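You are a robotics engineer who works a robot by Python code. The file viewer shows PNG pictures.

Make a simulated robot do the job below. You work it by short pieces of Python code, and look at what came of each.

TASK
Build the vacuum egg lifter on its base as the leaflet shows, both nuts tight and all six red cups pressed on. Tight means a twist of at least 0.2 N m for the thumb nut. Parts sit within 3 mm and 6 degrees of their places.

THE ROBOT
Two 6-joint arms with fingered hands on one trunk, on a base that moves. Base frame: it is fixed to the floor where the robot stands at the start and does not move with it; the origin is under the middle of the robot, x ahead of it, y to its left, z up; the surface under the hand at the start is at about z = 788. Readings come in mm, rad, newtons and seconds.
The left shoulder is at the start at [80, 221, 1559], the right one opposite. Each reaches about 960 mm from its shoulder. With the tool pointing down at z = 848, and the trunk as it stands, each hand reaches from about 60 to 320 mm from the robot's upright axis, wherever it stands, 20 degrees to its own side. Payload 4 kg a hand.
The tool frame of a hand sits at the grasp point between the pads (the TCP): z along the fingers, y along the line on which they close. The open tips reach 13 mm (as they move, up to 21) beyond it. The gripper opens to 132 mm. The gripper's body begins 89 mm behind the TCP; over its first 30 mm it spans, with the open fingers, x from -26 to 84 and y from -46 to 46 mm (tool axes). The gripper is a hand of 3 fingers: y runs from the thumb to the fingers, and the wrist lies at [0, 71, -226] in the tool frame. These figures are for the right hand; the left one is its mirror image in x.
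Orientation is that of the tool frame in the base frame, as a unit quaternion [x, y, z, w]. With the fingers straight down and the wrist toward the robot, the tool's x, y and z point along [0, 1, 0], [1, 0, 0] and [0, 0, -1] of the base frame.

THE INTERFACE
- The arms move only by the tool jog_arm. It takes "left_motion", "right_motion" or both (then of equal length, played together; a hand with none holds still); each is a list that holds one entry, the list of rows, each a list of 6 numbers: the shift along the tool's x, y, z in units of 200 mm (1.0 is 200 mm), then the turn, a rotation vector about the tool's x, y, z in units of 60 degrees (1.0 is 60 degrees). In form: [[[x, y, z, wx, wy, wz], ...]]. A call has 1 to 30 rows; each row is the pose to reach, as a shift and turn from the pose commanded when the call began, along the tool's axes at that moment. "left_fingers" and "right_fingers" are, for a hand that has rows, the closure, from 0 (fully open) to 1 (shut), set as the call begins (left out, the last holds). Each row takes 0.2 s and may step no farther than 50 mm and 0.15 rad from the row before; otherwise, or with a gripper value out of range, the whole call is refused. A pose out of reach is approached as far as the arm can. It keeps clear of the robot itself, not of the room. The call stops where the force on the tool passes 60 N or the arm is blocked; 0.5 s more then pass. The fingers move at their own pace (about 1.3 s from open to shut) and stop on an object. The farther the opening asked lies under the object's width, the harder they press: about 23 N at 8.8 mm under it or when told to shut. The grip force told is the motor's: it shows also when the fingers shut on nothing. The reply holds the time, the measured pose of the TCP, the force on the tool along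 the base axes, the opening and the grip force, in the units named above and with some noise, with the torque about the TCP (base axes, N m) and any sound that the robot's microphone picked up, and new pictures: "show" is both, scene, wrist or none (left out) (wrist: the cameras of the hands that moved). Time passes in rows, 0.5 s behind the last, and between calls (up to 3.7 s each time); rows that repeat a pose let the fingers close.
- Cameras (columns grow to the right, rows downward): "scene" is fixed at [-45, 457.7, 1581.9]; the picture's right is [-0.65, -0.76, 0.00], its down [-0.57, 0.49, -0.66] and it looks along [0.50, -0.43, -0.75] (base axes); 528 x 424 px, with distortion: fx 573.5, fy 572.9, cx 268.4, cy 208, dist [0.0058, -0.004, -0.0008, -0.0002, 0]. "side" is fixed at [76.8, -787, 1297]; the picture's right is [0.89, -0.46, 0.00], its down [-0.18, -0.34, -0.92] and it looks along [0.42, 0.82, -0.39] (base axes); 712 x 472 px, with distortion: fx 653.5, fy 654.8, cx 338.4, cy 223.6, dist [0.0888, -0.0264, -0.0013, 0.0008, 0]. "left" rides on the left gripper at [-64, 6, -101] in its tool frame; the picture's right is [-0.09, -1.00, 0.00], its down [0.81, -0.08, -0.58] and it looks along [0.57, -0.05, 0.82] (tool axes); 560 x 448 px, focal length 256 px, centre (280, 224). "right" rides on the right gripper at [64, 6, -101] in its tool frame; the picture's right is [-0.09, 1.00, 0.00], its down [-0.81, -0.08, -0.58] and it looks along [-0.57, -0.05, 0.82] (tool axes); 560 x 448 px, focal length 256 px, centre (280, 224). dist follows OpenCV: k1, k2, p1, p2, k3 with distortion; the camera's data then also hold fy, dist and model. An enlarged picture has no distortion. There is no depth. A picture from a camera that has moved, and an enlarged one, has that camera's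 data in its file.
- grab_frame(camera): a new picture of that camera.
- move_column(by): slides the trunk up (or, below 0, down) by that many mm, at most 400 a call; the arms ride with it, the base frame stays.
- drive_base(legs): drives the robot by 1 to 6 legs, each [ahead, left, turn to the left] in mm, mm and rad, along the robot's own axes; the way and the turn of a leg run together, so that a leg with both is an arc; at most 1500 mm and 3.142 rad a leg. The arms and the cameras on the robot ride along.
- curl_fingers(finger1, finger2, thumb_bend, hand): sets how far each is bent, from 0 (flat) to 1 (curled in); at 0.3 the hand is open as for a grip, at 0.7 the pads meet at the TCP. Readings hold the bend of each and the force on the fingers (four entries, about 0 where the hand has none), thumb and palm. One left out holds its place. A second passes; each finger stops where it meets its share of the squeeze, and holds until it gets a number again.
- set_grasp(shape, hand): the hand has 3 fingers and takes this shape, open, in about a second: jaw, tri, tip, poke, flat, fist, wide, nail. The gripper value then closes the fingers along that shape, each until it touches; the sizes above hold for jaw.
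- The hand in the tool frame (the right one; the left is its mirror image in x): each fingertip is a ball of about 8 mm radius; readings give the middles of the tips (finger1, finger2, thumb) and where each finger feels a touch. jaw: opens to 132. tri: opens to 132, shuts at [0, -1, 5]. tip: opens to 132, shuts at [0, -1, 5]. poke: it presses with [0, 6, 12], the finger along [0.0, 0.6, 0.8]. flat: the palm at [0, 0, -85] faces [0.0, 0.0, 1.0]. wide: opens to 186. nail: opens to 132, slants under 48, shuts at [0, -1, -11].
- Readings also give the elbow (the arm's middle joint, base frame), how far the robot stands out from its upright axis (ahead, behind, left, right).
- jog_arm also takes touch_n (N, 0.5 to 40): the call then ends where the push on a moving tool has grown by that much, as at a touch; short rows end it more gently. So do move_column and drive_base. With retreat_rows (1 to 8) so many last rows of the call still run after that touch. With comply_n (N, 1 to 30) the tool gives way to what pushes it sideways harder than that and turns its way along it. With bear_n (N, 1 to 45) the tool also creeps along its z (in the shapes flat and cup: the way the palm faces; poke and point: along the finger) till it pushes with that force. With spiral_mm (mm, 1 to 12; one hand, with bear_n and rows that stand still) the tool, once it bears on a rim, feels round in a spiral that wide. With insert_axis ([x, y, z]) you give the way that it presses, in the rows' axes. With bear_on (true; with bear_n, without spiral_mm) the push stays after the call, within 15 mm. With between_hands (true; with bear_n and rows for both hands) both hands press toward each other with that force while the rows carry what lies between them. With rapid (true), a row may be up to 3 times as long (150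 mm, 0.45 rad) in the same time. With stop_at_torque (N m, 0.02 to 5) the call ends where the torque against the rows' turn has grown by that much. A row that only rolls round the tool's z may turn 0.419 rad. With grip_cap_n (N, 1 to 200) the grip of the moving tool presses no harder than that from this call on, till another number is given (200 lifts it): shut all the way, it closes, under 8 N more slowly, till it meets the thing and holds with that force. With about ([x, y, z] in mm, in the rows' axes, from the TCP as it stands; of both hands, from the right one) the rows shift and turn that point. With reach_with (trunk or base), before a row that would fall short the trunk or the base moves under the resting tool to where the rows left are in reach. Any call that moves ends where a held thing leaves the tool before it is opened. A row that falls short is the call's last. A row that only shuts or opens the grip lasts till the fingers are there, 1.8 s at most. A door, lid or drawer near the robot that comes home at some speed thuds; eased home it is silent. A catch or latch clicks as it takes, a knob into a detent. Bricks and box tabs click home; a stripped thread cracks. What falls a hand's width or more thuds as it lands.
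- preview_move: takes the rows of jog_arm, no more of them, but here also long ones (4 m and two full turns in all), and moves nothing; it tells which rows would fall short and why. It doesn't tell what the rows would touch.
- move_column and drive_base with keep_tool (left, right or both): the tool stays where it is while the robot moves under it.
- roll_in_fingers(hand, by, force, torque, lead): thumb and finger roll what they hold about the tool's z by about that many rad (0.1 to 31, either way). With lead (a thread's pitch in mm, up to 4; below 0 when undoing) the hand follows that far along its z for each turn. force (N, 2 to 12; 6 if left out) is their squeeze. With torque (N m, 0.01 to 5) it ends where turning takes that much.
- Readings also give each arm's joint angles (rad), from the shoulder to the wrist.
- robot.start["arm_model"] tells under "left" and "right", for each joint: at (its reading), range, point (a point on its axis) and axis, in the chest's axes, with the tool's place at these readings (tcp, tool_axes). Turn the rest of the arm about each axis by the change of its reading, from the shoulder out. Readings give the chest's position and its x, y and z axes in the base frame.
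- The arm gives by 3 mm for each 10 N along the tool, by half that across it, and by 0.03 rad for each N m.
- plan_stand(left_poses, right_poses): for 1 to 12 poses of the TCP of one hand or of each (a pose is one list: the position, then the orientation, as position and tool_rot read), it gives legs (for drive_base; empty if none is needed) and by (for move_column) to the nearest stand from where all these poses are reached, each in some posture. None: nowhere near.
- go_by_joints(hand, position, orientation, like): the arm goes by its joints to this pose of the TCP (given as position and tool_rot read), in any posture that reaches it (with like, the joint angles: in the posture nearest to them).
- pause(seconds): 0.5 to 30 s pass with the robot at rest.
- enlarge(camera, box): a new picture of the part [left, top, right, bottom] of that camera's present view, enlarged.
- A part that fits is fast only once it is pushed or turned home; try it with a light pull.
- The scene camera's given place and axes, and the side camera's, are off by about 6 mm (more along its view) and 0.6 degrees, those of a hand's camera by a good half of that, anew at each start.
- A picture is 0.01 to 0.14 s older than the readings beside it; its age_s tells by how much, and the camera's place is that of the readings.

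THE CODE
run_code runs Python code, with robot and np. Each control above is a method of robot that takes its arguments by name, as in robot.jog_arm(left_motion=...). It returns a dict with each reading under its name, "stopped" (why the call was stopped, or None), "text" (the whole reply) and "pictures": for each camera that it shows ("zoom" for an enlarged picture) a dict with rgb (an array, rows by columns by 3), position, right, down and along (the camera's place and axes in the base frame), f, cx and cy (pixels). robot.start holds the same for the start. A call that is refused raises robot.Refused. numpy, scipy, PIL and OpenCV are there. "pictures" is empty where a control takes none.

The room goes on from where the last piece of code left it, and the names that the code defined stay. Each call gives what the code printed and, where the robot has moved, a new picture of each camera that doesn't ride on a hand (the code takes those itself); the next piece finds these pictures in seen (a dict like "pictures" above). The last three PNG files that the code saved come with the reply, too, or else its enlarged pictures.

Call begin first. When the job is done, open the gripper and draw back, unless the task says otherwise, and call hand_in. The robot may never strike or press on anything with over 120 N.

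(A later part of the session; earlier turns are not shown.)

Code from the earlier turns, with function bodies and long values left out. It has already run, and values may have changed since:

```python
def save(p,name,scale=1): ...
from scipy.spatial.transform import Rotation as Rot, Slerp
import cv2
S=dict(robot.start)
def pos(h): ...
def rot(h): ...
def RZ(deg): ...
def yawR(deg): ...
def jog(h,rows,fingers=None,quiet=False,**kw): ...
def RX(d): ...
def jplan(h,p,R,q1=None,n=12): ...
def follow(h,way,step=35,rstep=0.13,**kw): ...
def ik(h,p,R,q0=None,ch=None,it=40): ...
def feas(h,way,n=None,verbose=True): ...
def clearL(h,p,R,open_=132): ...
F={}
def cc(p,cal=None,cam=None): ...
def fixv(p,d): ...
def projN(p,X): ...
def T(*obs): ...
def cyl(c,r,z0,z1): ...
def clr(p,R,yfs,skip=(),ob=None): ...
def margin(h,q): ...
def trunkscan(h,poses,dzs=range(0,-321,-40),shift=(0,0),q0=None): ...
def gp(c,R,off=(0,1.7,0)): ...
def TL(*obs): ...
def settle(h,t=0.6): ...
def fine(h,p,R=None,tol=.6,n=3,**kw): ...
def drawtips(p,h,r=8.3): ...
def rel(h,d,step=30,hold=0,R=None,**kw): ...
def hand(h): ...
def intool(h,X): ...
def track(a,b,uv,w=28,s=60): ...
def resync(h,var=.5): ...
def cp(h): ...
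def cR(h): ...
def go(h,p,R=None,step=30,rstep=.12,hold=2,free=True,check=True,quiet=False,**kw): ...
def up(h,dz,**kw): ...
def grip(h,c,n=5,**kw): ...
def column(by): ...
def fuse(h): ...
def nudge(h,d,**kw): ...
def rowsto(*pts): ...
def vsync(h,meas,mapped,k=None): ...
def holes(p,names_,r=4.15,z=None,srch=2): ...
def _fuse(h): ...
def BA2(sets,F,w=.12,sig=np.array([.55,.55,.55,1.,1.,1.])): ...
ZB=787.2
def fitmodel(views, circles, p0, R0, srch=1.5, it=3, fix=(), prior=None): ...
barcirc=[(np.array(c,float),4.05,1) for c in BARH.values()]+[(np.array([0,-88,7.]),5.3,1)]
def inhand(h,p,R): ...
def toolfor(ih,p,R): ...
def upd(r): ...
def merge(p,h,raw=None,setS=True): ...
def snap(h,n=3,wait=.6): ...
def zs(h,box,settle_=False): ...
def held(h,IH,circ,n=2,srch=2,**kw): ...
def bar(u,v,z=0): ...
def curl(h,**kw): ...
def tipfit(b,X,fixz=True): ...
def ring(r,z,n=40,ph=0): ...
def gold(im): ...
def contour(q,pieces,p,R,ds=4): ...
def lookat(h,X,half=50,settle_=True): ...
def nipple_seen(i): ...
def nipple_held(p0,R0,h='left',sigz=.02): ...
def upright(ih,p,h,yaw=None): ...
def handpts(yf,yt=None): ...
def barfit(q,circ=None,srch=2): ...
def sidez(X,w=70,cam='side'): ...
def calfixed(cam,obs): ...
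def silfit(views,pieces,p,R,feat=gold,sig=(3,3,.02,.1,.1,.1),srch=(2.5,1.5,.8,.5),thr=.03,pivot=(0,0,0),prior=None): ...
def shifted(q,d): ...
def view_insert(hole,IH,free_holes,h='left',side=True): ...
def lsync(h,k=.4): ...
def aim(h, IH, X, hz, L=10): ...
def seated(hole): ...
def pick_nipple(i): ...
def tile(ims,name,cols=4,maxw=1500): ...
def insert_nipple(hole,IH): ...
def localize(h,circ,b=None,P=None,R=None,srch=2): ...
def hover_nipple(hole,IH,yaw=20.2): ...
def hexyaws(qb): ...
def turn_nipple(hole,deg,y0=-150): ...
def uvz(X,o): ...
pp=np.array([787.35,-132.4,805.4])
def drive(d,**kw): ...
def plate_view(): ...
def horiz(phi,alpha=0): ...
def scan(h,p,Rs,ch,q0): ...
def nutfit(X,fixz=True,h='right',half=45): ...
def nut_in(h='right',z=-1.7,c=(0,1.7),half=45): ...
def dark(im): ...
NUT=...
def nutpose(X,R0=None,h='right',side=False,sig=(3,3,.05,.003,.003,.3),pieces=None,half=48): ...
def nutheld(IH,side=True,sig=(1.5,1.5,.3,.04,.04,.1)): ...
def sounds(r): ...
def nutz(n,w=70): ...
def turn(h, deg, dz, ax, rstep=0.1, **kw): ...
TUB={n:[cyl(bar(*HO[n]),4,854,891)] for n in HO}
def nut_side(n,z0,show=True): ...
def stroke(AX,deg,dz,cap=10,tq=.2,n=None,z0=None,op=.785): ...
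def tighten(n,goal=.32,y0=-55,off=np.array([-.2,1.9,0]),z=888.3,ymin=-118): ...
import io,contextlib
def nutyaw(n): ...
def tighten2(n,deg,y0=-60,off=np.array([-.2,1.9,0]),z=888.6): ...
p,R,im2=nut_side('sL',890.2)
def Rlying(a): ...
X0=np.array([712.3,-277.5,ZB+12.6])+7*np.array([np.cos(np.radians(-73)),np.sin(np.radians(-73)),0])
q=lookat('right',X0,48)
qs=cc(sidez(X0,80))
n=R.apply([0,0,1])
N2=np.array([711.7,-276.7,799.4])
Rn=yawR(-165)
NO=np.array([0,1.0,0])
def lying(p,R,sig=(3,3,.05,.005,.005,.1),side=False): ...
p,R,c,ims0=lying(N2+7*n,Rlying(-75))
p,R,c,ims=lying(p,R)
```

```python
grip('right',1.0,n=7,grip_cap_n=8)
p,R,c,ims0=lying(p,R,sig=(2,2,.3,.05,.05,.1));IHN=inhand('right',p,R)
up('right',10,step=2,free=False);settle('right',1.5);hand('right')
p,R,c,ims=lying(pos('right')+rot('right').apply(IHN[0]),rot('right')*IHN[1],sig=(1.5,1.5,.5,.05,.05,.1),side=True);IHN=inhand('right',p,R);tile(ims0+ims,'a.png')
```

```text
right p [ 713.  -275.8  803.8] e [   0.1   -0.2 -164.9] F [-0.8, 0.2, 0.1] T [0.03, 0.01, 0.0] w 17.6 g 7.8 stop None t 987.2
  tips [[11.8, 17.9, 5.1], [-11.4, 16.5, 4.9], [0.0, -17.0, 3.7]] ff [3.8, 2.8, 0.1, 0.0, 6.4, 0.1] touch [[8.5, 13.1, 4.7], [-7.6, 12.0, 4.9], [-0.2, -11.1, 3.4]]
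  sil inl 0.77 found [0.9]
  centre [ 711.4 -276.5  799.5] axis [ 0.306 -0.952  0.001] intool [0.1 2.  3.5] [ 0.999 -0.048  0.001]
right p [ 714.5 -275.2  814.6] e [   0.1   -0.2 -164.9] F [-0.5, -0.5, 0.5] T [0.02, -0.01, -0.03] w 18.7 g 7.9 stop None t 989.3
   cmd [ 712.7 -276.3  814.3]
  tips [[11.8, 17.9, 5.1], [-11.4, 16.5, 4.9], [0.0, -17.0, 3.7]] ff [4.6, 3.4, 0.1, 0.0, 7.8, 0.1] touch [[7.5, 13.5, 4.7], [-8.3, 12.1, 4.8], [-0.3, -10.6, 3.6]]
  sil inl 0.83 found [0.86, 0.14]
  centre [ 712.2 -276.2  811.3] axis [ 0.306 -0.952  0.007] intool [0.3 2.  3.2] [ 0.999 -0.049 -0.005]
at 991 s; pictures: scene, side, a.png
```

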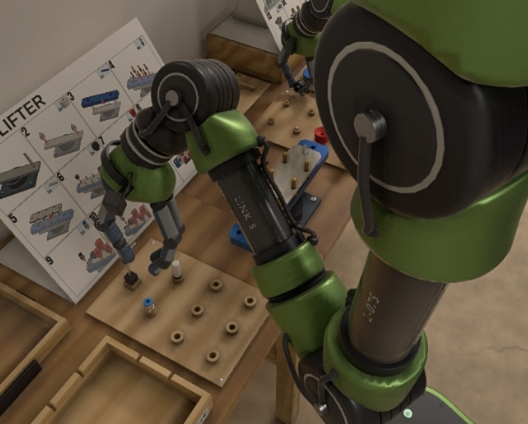

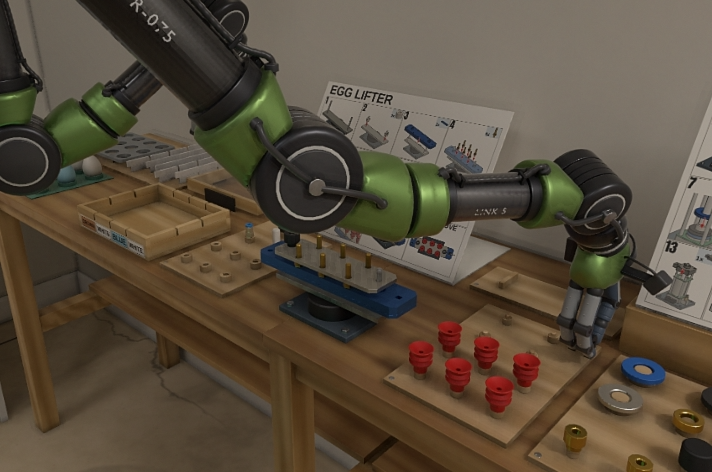

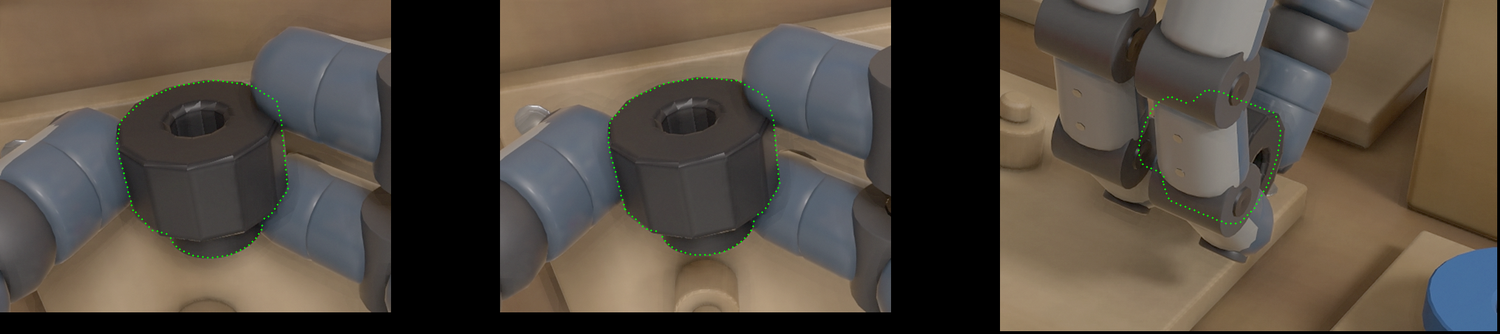

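```python
import inspect
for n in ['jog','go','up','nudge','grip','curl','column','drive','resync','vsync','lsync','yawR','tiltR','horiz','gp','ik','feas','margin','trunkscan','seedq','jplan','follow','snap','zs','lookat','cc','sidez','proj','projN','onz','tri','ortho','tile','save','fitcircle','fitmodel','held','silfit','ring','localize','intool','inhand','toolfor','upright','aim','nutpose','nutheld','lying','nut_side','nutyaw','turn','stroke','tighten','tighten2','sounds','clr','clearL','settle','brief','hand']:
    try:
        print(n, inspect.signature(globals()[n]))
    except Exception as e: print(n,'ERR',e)
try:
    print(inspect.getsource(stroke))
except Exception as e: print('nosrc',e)
print(IHN)
print(pos('right'),cp('right'))
print(S.keys())
v=snap('right',1)
print(type(v))
```

```text
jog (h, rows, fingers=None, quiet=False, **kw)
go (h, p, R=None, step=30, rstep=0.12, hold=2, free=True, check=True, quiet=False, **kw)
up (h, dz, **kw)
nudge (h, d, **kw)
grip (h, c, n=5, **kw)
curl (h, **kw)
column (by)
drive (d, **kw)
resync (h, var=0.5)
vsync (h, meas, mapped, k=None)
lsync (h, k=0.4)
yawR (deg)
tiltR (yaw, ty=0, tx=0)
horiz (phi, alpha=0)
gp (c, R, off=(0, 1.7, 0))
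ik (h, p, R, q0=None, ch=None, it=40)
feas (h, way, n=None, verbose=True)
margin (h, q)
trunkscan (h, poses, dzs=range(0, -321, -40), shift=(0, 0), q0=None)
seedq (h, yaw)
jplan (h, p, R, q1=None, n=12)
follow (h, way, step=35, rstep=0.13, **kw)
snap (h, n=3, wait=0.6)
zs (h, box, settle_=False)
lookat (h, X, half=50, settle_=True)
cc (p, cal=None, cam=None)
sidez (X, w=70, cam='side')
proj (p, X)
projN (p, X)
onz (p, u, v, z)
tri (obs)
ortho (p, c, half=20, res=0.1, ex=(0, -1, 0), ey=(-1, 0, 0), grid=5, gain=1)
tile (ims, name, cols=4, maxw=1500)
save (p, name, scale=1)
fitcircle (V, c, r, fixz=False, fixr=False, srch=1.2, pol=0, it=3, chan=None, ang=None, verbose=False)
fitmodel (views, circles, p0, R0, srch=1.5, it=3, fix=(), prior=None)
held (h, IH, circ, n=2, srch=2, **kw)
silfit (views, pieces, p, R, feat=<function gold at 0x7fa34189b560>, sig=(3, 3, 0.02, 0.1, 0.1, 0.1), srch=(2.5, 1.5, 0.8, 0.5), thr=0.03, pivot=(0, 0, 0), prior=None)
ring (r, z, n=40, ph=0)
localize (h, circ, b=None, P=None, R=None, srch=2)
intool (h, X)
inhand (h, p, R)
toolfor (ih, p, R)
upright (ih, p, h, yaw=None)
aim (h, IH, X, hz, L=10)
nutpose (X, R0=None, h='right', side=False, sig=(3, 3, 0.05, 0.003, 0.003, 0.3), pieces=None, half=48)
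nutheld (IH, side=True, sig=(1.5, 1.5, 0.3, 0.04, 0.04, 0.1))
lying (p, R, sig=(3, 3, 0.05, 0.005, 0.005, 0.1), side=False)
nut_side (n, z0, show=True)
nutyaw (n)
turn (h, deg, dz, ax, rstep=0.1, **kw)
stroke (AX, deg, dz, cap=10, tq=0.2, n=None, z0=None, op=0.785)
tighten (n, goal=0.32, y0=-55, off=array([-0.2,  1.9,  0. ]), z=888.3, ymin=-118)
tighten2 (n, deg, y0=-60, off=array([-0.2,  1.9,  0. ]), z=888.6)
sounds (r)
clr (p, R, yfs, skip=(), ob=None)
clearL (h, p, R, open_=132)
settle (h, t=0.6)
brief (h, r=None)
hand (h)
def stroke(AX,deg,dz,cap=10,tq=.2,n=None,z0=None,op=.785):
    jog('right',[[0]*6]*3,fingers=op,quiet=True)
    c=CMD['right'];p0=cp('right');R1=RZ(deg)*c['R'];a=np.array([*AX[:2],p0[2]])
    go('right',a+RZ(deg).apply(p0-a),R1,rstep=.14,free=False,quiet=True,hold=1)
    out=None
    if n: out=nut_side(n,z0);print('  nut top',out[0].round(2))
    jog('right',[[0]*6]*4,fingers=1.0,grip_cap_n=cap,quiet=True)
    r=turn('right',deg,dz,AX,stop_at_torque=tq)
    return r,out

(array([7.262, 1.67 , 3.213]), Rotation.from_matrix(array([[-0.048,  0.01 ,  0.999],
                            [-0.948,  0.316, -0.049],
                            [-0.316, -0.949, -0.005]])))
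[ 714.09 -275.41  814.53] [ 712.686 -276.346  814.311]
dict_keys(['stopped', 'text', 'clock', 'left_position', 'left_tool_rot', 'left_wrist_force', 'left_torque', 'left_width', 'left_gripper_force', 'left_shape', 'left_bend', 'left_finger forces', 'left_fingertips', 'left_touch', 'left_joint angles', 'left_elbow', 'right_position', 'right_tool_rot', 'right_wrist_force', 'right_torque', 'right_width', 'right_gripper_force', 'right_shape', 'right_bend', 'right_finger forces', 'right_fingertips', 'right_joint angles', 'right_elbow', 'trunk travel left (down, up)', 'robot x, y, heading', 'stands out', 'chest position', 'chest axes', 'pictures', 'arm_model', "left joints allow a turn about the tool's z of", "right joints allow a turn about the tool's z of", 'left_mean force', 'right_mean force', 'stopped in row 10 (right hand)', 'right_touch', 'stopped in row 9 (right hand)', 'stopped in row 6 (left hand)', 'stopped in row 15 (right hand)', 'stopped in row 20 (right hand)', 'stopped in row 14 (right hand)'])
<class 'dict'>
at 992 s; pictures: scene, side, 1667_zoom.png
```

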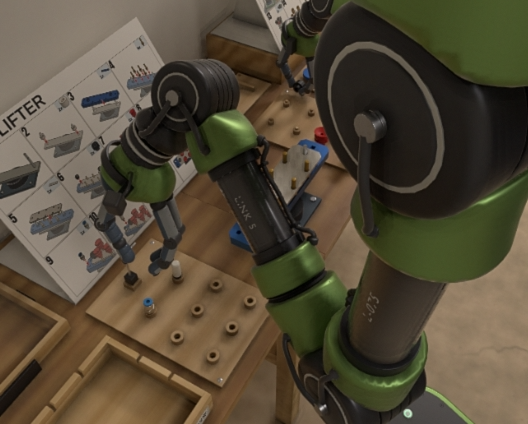

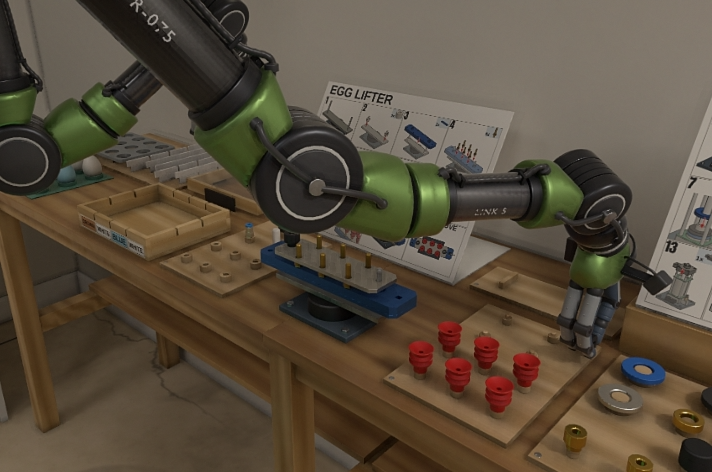

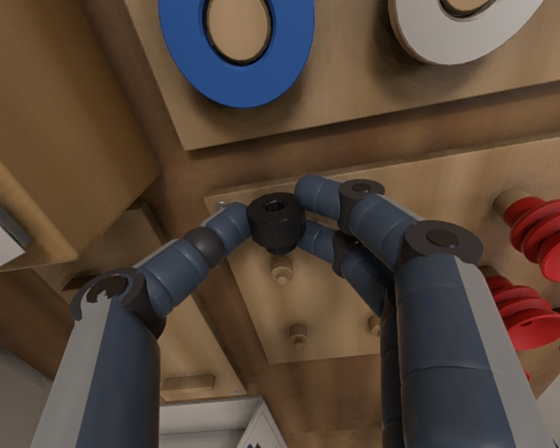

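```python
save(v,'a.png')
```

```text
at 992 s; pictures: a.png
```

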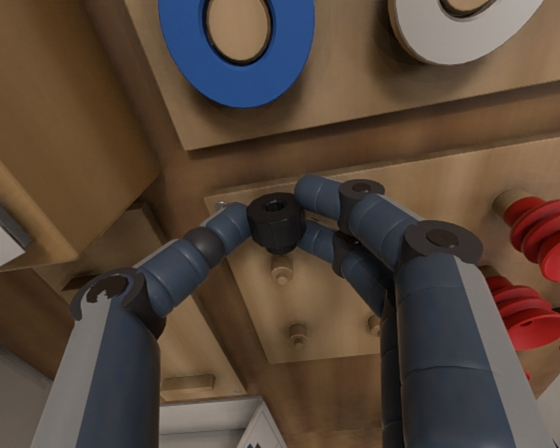

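```python
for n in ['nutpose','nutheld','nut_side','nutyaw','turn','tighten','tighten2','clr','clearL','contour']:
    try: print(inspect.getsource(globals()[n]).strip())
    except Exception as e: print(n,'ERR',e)
print([x.shape for x in NUT],[(x[:,2].min(),x[:,2].max()) for x in NUT]); print(barcirc)
```

```text
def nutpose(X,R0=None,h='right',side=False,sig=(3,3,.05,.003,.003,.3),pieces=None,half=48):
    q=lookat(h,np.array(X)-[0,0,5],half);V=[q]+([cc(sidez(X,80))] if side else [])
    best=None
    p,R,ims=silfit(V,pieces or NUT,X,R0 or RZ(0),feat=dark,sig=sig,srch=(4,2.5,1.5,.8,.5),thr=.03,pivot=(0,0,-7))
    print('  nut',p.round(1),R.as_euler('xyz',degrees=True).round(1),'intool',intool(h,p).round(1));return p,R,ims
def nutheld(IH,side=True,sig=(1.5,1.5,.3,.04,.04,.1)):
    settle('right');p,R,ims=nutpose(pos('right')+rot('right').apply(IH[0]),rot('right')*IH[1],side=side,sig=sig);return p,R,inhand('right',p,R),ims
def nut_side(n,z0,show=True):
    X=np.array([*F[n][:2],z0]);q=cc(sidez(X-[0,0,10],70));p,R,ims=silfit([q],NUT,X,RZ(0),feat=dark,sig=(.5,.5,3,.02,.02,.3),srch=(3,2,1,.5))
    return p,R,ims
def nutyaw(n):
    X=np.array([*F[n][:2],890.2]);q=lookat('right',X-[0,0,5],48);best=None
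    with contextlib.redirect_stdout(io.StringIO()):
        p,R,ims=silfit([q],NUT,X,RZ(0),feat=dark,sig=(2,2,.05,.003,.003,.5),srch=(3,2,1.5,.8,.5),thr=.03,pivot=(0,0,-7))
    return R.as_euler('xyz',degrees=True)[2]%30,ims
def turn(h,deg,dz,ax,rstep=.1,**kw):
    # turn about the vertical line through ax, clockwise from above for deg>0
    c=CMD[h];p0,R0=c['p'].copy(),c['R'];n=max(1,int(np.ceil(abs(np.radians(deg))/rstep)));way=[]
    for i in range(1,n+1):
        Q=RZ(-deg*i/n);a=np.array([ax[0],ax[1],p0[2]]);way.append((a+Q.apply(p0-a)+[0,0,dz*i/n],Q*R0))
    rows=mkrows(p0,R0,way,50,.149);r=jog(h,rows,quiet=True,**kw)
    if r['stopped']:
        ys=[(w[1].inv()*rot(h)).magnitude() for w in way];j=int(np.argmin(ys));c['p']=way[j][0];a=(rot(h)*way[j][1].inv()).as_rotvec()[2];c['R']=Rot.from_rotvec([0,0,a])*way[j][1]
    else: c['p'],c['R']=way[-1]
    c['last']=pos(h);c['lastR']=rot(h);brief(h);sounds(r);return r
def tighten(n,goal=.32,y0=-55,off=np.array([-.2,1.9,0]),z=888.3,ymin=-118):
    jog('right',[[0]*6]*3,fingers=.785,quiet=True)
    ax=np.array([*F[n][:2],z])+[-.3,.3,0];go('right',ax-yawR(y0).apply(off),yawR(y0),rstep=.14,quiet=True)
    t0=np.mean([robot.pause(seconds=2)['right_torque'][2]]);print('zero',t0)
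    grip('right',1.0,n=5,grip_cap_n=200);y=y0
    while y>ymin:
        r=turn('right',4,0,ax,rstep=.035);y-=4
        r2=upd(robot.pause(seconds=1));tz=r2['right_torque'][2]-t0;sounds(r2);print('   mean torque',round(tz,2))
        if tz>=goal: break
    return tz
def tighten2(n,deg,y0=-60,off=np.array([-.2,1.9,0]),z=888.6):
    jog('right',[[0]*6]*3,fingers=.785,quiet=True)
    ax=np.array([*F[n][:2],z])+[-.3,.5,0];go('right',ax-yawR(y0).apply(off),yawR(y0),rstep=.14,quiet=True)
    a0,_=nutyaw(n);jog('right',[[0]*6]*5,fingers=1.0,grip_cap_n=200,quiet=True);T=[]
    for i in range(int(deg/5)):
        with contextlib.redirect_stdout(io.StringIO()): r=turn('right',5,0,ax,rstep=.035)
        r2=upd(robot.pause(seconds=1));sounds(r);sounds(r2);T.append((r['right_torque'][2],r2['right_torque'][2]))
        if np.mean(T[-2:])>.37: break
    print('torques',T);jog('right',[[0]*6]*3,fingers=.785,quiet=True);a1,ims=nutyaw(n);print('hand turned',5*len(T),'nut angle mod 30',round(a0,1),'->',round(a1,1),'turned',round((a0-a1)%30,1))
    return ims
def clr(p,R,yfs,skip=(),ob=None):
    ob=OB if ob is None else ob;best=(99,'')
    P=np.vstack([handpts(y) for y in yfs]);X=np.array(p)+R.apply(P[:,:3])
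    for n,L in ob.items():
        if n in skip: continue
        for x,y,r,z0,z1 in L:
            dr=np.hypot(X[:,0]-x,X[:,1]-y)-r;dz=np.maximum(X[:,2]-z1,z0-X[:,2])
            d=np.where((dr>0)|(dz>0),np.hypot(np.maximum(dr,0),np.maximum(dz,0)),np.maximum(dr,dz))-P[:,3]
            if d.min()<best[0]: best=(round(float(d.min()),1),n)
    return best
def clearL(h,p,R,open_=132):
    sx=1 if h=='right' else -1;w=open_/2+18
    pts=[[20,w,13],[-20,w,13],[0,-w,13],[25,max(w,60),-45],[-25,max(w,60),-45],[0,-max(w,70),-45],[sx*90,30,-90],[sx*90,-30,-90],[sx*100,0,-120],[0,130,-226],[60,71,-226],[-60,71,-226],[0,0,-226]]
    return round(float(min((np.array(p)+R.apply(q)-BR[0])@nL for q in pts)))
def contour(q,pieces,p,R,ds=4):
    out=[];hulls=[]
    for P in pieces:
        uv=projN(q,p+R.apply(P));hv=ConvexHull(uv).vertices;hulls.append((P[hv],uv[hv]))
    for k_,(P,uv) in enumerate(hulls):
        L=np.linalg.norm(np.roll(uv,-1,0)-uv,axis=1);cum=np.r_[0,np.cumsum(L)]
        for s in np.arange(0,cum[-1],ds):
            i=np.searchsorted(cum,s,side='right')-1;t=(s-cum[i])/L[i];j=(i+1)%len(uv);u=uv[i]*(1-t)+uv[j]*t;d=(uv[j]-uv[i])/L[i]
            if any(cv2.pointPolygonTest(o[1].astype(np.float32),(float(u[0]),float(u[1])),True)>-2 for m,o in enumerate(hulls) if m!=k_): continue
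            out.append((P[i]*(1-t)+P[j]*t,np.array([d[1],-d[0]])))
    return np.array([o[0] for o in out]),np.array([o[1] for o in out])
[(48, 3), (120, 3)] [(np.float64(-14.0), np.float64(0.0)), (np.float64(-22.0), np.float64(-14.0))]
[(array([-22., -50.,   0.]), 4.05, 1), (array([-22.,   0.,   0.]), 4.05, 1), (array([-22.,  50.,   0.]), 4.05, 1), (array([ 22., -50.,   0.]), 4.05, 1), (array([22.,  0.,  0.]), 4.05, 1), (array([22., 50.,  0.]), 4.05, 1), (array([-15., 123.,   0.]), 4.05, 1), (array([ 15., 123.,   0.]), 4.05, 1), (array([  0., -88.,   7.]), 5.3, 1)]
at 992 s; pictures: none, as the robot has not moved
```

```python
up('right',70,step=12)
go('right',[640,-220,960],step=25)
hand('right')
print(np.round(S['right_joint angles'],2))
R1=horiz(10,0)
p1=np.array([495,-130,965.])
way,q1,e=jplan('right',p1,R1,np.array([0.25,-0.07,0,1.32,1.52,-1.73,-0.33]),n=16)
print(q1.round(2),e,margin('right',q1))
for p,R in way: print(p.round(0),R.apply([0,0,1]).round(2),R.apply([1,0,0]).round(2),(p+R.apply([0,71,-226])).round(0),(p+R.apply([100,0,-120])).round(0),clearL('right',p,R,30))
save(snap('right',1),'a.png')
```

```text
right p [ 712.8 -277.2  883.9] e [   0.1   -0.2 -164.9] F [-0.7, 0.1, -0.4] T [-0.02, -0.01, 0.04] w 18.4 g 7.5 stop None t 994.4
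   cmd [ 712.7 -276.4  884.3]
right p [ 637.7 -219.2  960.4] e [   0.1   -0.2 -164.9] F [0.2, -0.3, -1.2] T [0.0, -0.01, -0.01] w 19.4 g 7.6 stop None t 996.5
   cmd [ 639.9 -220.   960. ]
  tips [[11.8, 18.1, 4.8], [-12.1, 16.0, 4.5], [0.2, -16.5, 4.0]] ff [4.1, 4.0, 0.0, 0.0, 7.7, 0.0] touch [[7.3, 13.2, 4.8], [-8.1, 10.8, 4.3], [-0.1, -10.9, 4.3]]
[ 0.03  0.36  0.    1.68  0.19 -1.36  2.88]
[ 0.08 -0.43  0.    1.87  1.66 -0.96 -0.16] 0.000643918318062915 0.5475503365753546
[ 628. -215.  942.] [ 0.03 -0.03 -1.  ] [ 0.43 -0.9   0.04] [ 557. -238. 1167.] [ 667. -302. 1066.] 139
[ 619. -209.  925.] [ 0.08 -0.05 -1.  ] [ 0.57 -0.82  0.08] [ 543. -239. 1147.] [ 666. -286. 1053.] 141
[ 613. -202.  911.] [ 0.15 -0.05 -0.99] [ 0.68 -0.72  0.14] [ 528. -240. 1129.] [ 663. -268. 1043.] 141
[ 607. -193.  898.] [ 0.23 -0.04 -0.97] [ 0.77 -0.61  0.2 ] [ 513. -241. 1111.] [ 656. -250. 1035.] 139
[ 601. -183.  889.] [ 0.31 -0.01 -0.95] [ 0.82 -0.5   0.28] [ 497. -242. 1094.] [ 646. -231. 1031.] 139
[ 596. -172.  883.] [ 0.4   0.02 -0.92] [ 0.85 -0.4   0.36] [ 480. -242. 1077.] [ 632. -214. 1029.] 139
[ 590. -161.  880.] [ 0.49  0.06 -0.87] [ 0.84 -0.3   0.45] [ 463. -243. 1062.] [ 615. -199. 1029.] 141
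[ 584. -150.  880.] [ 0.58  0.11 -0.81] [ 0.81 -0.23  0.55] [ 445. -243. 1048.] [ 595. -185. 1032.] 145
[ 577. -139.  884.] [ 0.66  0.15 -0.74] [ 0.75 -0.17  0.64] [ 426. -243. 1034.] [ 573. -174. 1036.] 152
[ 569. -131.  890.] [ 0.74  0.19 -0.65] [ 0.67 -0.12  0.73] [ 407. -243. 1021.] [ 548. -166. 1041.] 160
[ 560. -124.  899.] [ 0.8   0.22 -0.55] [ 0.58 -0.09  0.81] [ 387. -243. 1009.] [ 522. -160. 1046.] 171
[ 550. -120.  910.] [ 0.86  0.24 -0.45] [ 0.47 -0.07  0.88] [ 367. -242.  999.] [ 494. -155. 1052.] 184
[ 538. -118.  923.] [ 0.91  0.24 -0.33] [ 0.36 -0.06  0.93] [ 347. -242.  989.] [ 465. -153. 1056.] 199
[ 525. -120.  937.] [ 0.95  0.23 -0.22] [ 0.24 -0.04  0.97] [ 327. -241.  980.] [ 435. -152. 1060.] 217
[ 511. -124.  951.] [ 0.97  0.21 -0.11] [ 0.12 -0.03  0.99] [ 306. -240.  972.] [ 406. -151. 1063.] 236
[ 495. -130.  965.] [ 0.98  0.17 -0.  ] [-0.  0.  1.] [ 285. -239.  965.] [ 377. -151. 1065.] 256
at 997 s; pictures: scene, side, a.png
```

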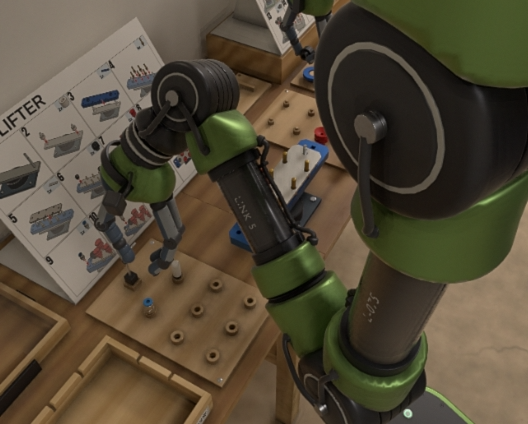

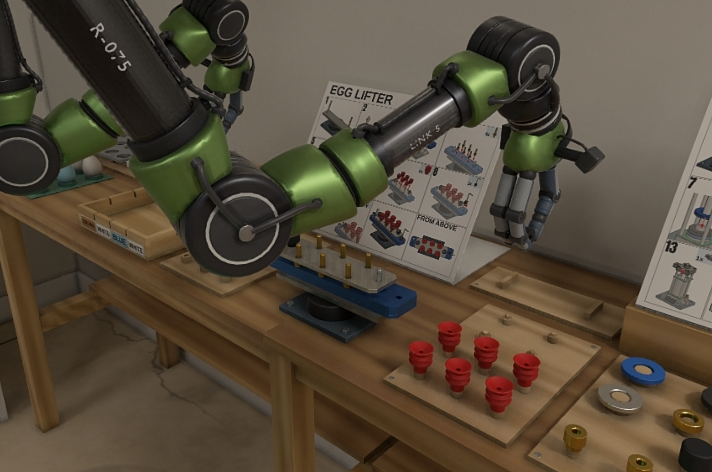

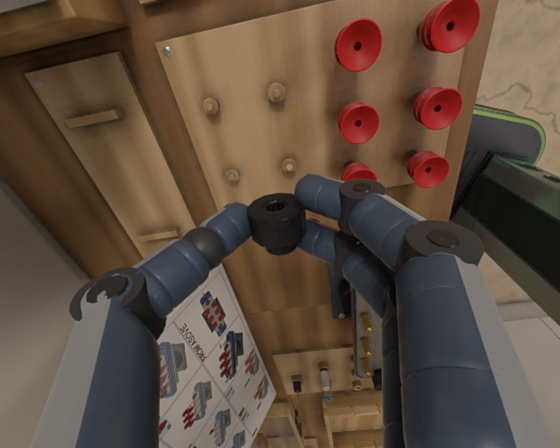

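```python
way2=[(np.array([p[0],p[1],max(p[2],962)]),R) for p,R in way]
print(feas('right',way2))
r=follow('right',way2);settle('right');resync('right');hand('right')
print(np.round(S['right_joint angles'],2))
p,R,IH2,ims=nutheld(IHN)
print(IH2[0],IH2[1].apply([0,0,1]))
tile(ims+[snap('right',1)['rgb']],'a.png',3)
```

```text
(0.0392318799763912, array([ 0.082, -0.433,  0.   ,  1.868,  1.665, -0.962, -0.164]))
right p [ 498.9 -131.5  964.5] e [ 90.1   0.2 -79.7] F [-0.5, 0.2, -0.5] T [0.02, 0.04, 0.03] w 17.7 g 8.5 stop None t 1003.7
  tips [[11.9, 16.9, 5.0], [-12.8, 15.7, 5.1], [0.2, -16.5, 4.0]] ff [4.7, 4.5, 0.0, 0.0, 7.4, 0.1] touch [[7.9, 12.4, 6.8], [-8.2, 12.6, 5.3], [-0.3, -10.2, 4.3]]
[ 0.09 -0.43  0.    1.87  1.67 -0.98 -0.16]
  sil inl 0.8 found [0.88, 0.33]
  nut [ 502.6 -131.8  971.3] [  1.4   2.4 123. ] intool [7.2 1.5 3.5]
[7.157 1.454 3.526] [ 0.999 -0.052  0.008]
at 1006 s; pictures: scene, side, a.png
```

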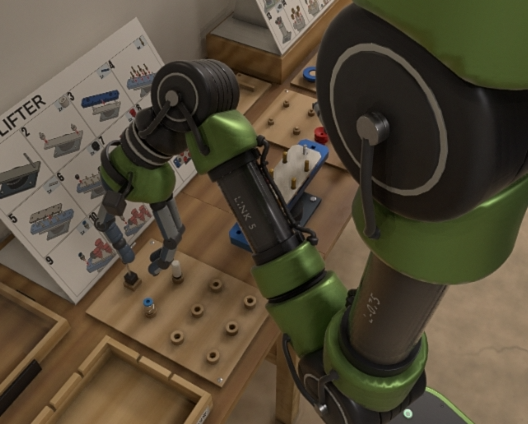

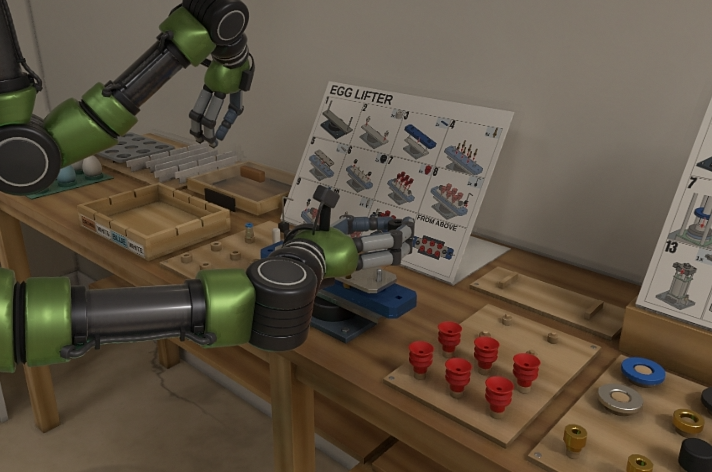

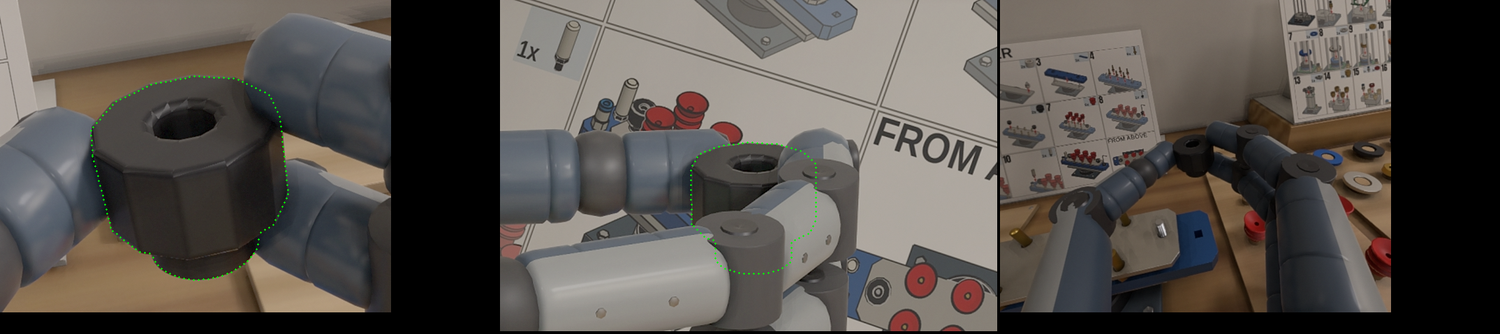

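```python
for phi in [10,20,30,40,45,50,60,70]:
    out=[]
    for top in (916,899):
        Rt=horiz(phi,0);ihR=IH2[1]
        z=(Rt*ihR).apply([0,0,1]);ax=np.cross(z,[0,0,1]);Rt=Rot.from_rotvec(ax)*Rt
        pt=np.array([*F['sR'][:2],top])-Rt.apply(IH2[0])
        q,e=ik('right',pt,Rt)
        out.append((clr(pt,Rt,[16.5],ob=TUB),clr(pt,Rt,[24],ob=TUB),round(e,1),round(margin('right',q),2)))
    print(phi,out,q.round(2))
```

```text
10 [((9.5, 'NR'), (10.7, 'NR'), 0.0, np.float64(0.73)), ((-7.4, 'NR'), (-3.6, 'NR'), 0.0, np.float64(0.75))] [-0.1  -0.35  0.    1.57  1.96 -0.85 -0.48]
20 [((9.6, 'NR'), (10.0, 'NR'), 0.0, np.float64(0.82)), ((-7.4, 'NR'), (-6.9, 'NR'), 0.0, np.float64(0.85))] [ 0.06 -0.3   0.    1.53  1.78 -1.15 -0.36]
30 [((10.7, 'NR'), (10.2, 'NR'), 0.0, np.float64(0.6)), ((-3.1, 'NR'), (-6.8, 'NR'), 0.0, np.float64(0.59))] [ 0.17 -0.22  0.    1.47  1.67 -1.41 -0.3 ]
40 [((13.1, 'NR'), (11.2, 'NR'), 0.0, np.float64(0.37)), ((2.5, 'NR'), (-3.0, 'NR'), 0.0, np.float64(0.37))] [ 0.23 -0.13  0.    1.38  1.59 -1.64 -0.28]
45 [((14.7, 'NR'), (12.0, 'NR'), 0.0, np.float64(0.27)), ((5.2, 'NR'), (-0.6, 'NR'), 0.0, np.float64(0.27))] [ 0.25 -0.07  0.    1.33  1.56 -1.74 -0.28]
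50 [((16.1, 'NR'), (13.0, 'NR'), 0.0, np.float64(0.17)), ((7.4, 'NR'), (1.5, 'NR'), 0.0, np.float64(0.17))] [ 0.27 -0.02  0.    1.27  1.52 -1.84 -0.29]
60 [((18.8, 'NR'), (15.0, 'NR'), 0.8, np.float64(0.0)), ((11.3, 'NR'), (5.2, 'NR'), 0.0, np.float64(0.0))] [ 0.27  0.1   0.    1.13  1.45 -2.   -0.32]
70 [((20.7, 'NR'), (16.2, 'NR'), 48.7, np.float64(0.0)), ((13.8, 'NR'), (7.9, 'NR'), 44.3, np.float64(0.0))] [ 0.26  0.23  0.    0.95  1.35 -2.01 -0.4 ]
at 1006 s; pictures: none, as the robot has not moved
```

```python
def nutR(phi,IH):
    Rt=horiz(phi,0);z=(Rt*IH[1]).apply([0,0,1]);ax=np.cross(z,[0,0,1]);return Rot.from_rotvec(ax)*Rt
Rt=nutR(48,IH2)
go('right',np.array([*F['sR'][:2],950])-Rt.apply(IH2[0]),Rt,step=15,rstep=.1)
go('right',np.array([*F['sR'][:2],917])-Rt.apply(IH2[0]),Rt,step=8)
print(np.round(S['right_joint angles'],2))
p,R,IH2,ims=nutheld(IH2,side=False)
print('bottom',p+R.apply([0,0,-22]),'stud',F['sR'])
q=lookat('right',F['sR']+[0,0,3],60)
im=q['rgb'].copy()
for P in (ring(4,886)+[*F['sR'][:2],0],ring(4,868.3)+[*F['sR'][:2],0]):
    for u in projN(q,P): cv2.circle(im,(int(u[0]),int(u[1])),1,(0,255,0),-1)
s=cc(sidez(F['sR']+[0,0,10],60));im2=s['rgb'].copy()
for P in (ring(4,886)+[*F['sR'][:2],0],p+R.apply(ring(8,-22))):
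    for u in projN(s,P): cv2.circle(im2,(int(u[0]),int(u[1])),1,(0,255,0),-1)
tile(ims+[im,im2],'a.png',3)
```

```text
right p [494.8 -93.7 944.3] e [ 90.3   3.  -42.3] F [-0.4, -0.1, -0.1] T [0.0, 0.0, -0.01] w 18.5 g 8.2 stop None t 1008.9
   cmd [496.2 -93.3 943.4]
right p [496.  -92.3 910.4] e [ 90.3   3.  -42.3] F [-0.4, 0.0, -0.4] T [0.04, 0.0, 0.0] w 18.1 g 7.7 stop None t 1010.4
   cmd [496.7 -92.9 910. ]
[ 0.26 -0.08  0.    1.4   1.55 -1.8  -0.22]
  sil inl 0.87 found [0.79]
  nut [499.9 -90.6 917.5] [ -0.1  -0.2 159.5] intool [7.4 1.  3.1]
bottom [499.846 -90.505 895.499] stud [500.69 -91.73 886.2 ]
at 1012 s; pictures: scene, side, a.png
```

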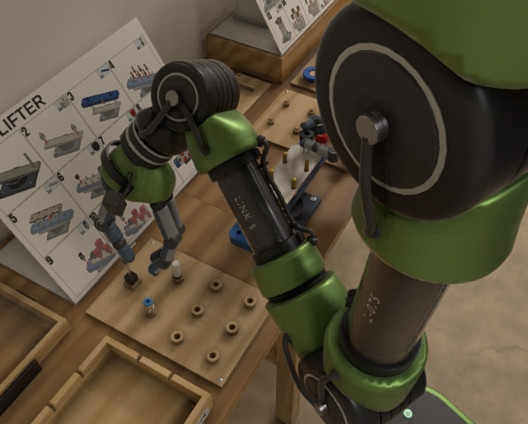

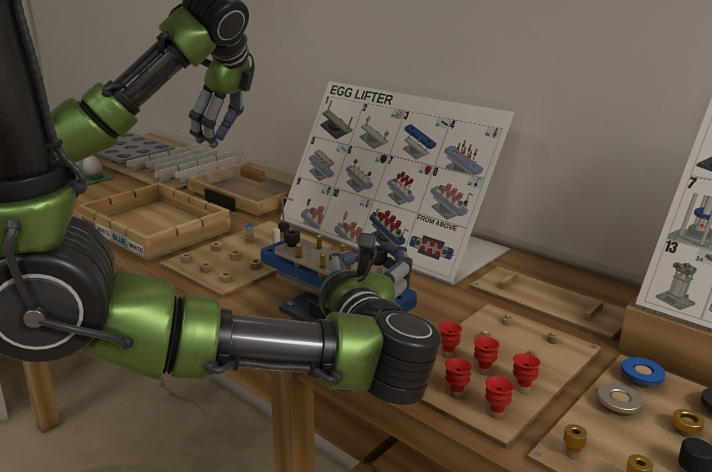

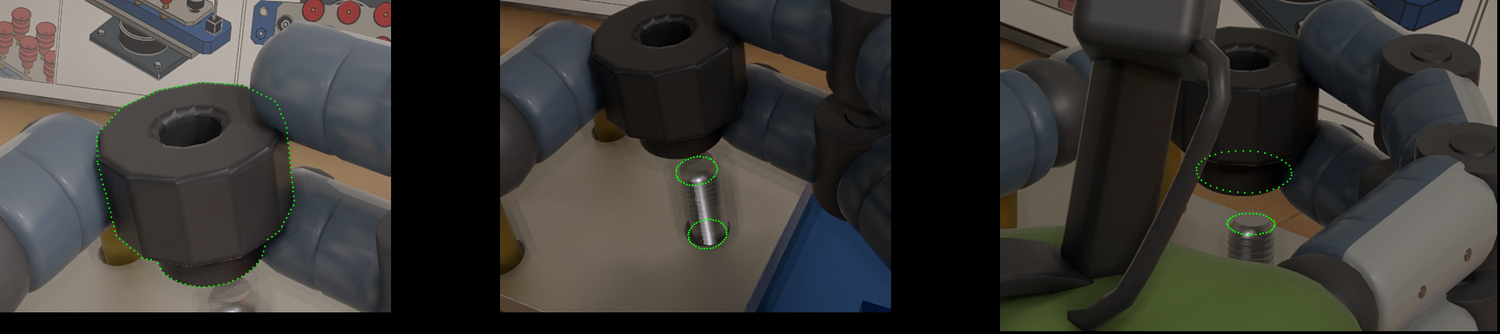

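```python
def view_nut(IH):
    p,R,IH,ims=nutheld(IH,side=False)
    b=p+R.apply([0,0,-22]);print('bottom',b.round(1),'off',(b-F['sR'])[:2].round(2))
    s=cc(sidez(F['sR']+[0,0,10],60));im2=(255*(s['rgb']/255.)**.65).astype(np.uint8)
    for P in (ring(4,886)+[*F['sR'][:2],0],p+R.apply(ring(8,-22))):
        for u in projN(s,P): cv2.circle(im2,(int(u[0]),int(u[1])),1,(0,255,0),-1)
    return p,R,IH,ims+[im2]
go('right',cp('right')+[.5,-.7,-7],step=2,free=False)
p,R,IH2,ims=view_nut(IH2)
tile(ims,'a.png',3)
```

```text
right p [496.4 -93.3 902.8] e [ 90.3   3.  -42.3] F [-0.2, -0.3, -0.6] T [-0.03, 0.01, 0.02] w 18.1 g 7.9 stop None t 1013.5
   cmd [497.2 -93.6 903. ]
  sil inl 0.86 found [0.78]
  nut [500.5 -92.1 910.3] [ -0.    0.  159.4] intool [7.5 0.9 3.1]
bottom [500.5 -92.1 888.3] off [-0.18 -0.36]
at 1015 s; pictures: scene, side, a.png
```

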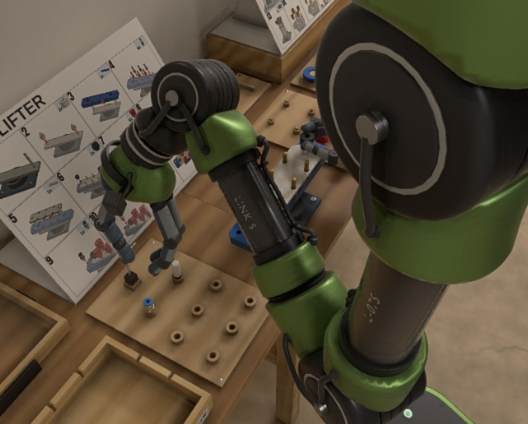

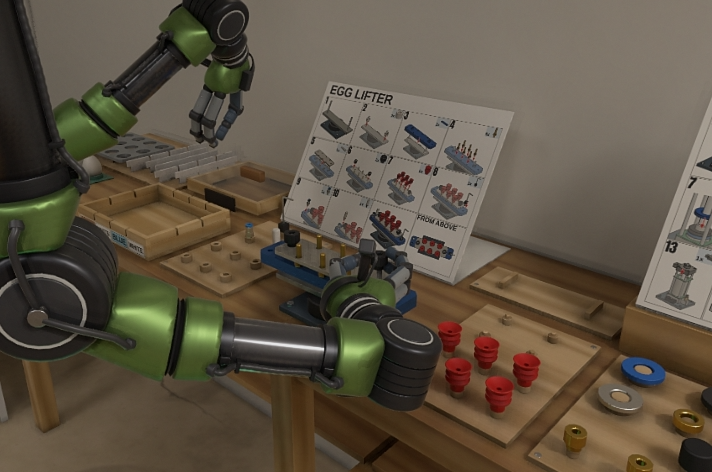

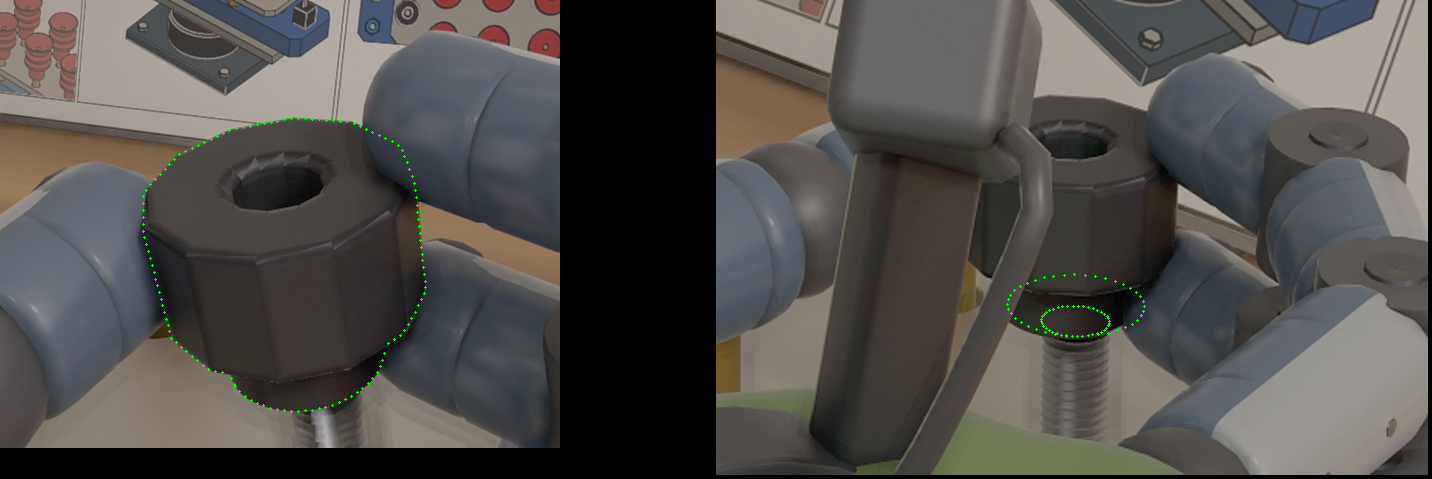

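```python
r=go('right',cp('right')+[0.1,0.2,-10.5],step=1,touch_n=2.5,hold=0,free=False)
p,R,IH2,ims=view_nut(IH2);hand('right')
tile(ims,'a.png',3)
```

```text
right p [495.4 -93.8 900.8] e [ 90.3   3.  -42.3] F [1.2, 0.1, 1.5] T [0.01, -0.04, -0.03] w 18.2 g 8.2 stop stopped in row 5 (right hand): the force on the tool changed by as much as was asked; the commanded pose now lies on the row's line, as far along as the tool got t 1016.1
   cmd [497.2 -93.5 900.8]
  sil inl 0.84 found [0.77]
  nut [498.9 -92.  908.5] [ -1.    0.9 159.8] intool [7.5 1.  3. ]
bottom [499.4 -91.7 886.5] off [-1.29 -0.  ]
  tips [[11.9, 16.9, 5.0], [-12.3, 15.7, 4.7], [0.0, -17.9, 3.9]] ff [5.5, 3.9, 0.0, 0.0, 6.5, 0.0] touch [[8.5, 12.5, 5.0], [-8.3, 11.3, 5.7], [0.3, -11.5, 3.8]]
at 1017 s; pictures: scene, side, a.png
```

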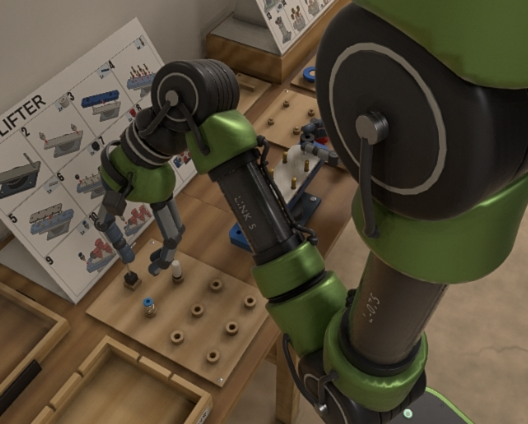

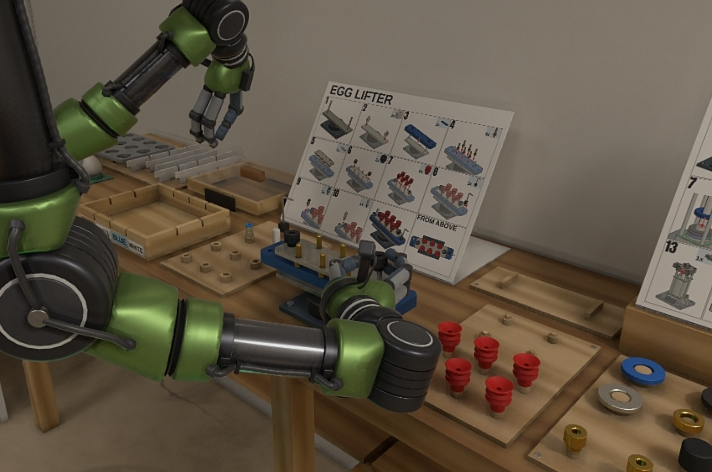

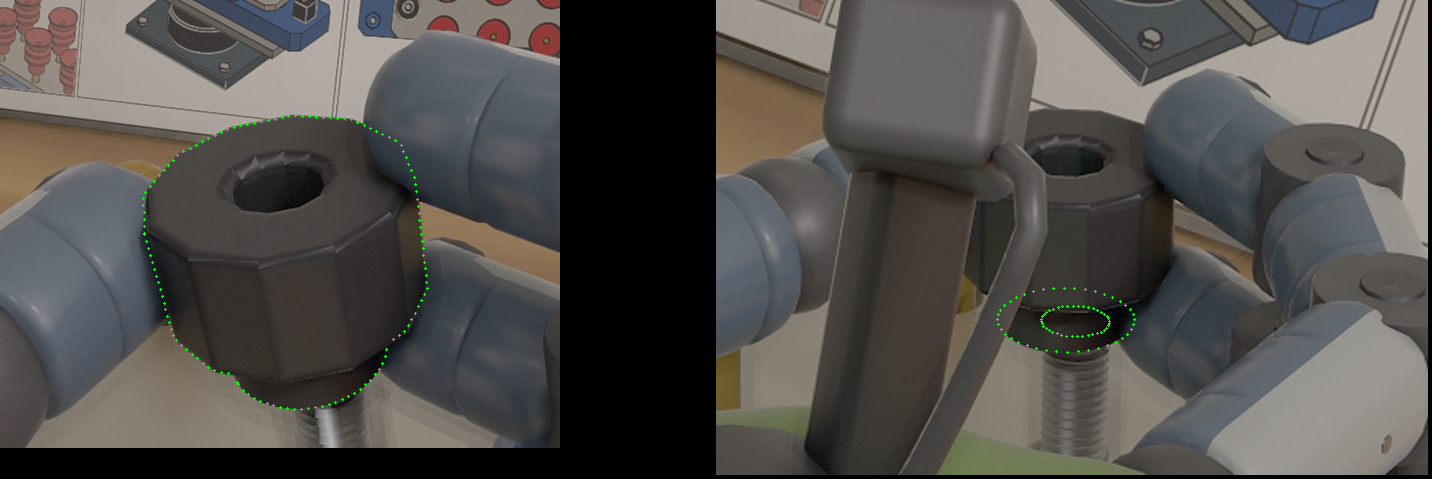

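```python
go('right',cp('right')+[0.9,0.0,0.3],step=1,free=False)
r=go('right',cp('right')+[0,0,-8.5],step=1,touch_n=3,hold=0,free=False)
p,R,IH2,ims=view_nut(IH2);hand('right')
tile(ims,'a.png',3)
```

```text
right p [497.7 -94.  901.8] e [ 90.2   2.9 -42.3] F [0.3, 0.4, -0.2] T [0.01, 0.02, 0.01] w 18.2 g 8.2 stop None t 1018.1
   cmd [498.1 -93.5 901.1]
right p [497.5 -93.6 892.6] e [ 90.3   3.  -42.3] F [0.0, -0.8, -0.7] T [-0.02, -0.01, 0.03] w 17.9 g 7.6 stop None t 1020.2
   cmd [498.1 -93.5 892.6]
  sil inl 0.79 found [0.83]
  nut [500.5 -91.9 899.8] [  0.7   0.4 159.6] intool [8.  1.2 2.5]
bottom [500.6 -92.2 877.8] off [-0.1  -0.49]
  tips [[11.9, 16.9, 5.0], [-12.3, 15.7, 4.7], [0.1, -17.0, 4.4]] ff [5.0, 4.7, 0.0, 0.0, 7.3, 0.0] touch [[8.5, 13.1, 5.7], [-7.6, 11.7, 5.5], [0.4, -10.9, 3.7]]
at 1021 s; pictures: scene, side, a.png
```

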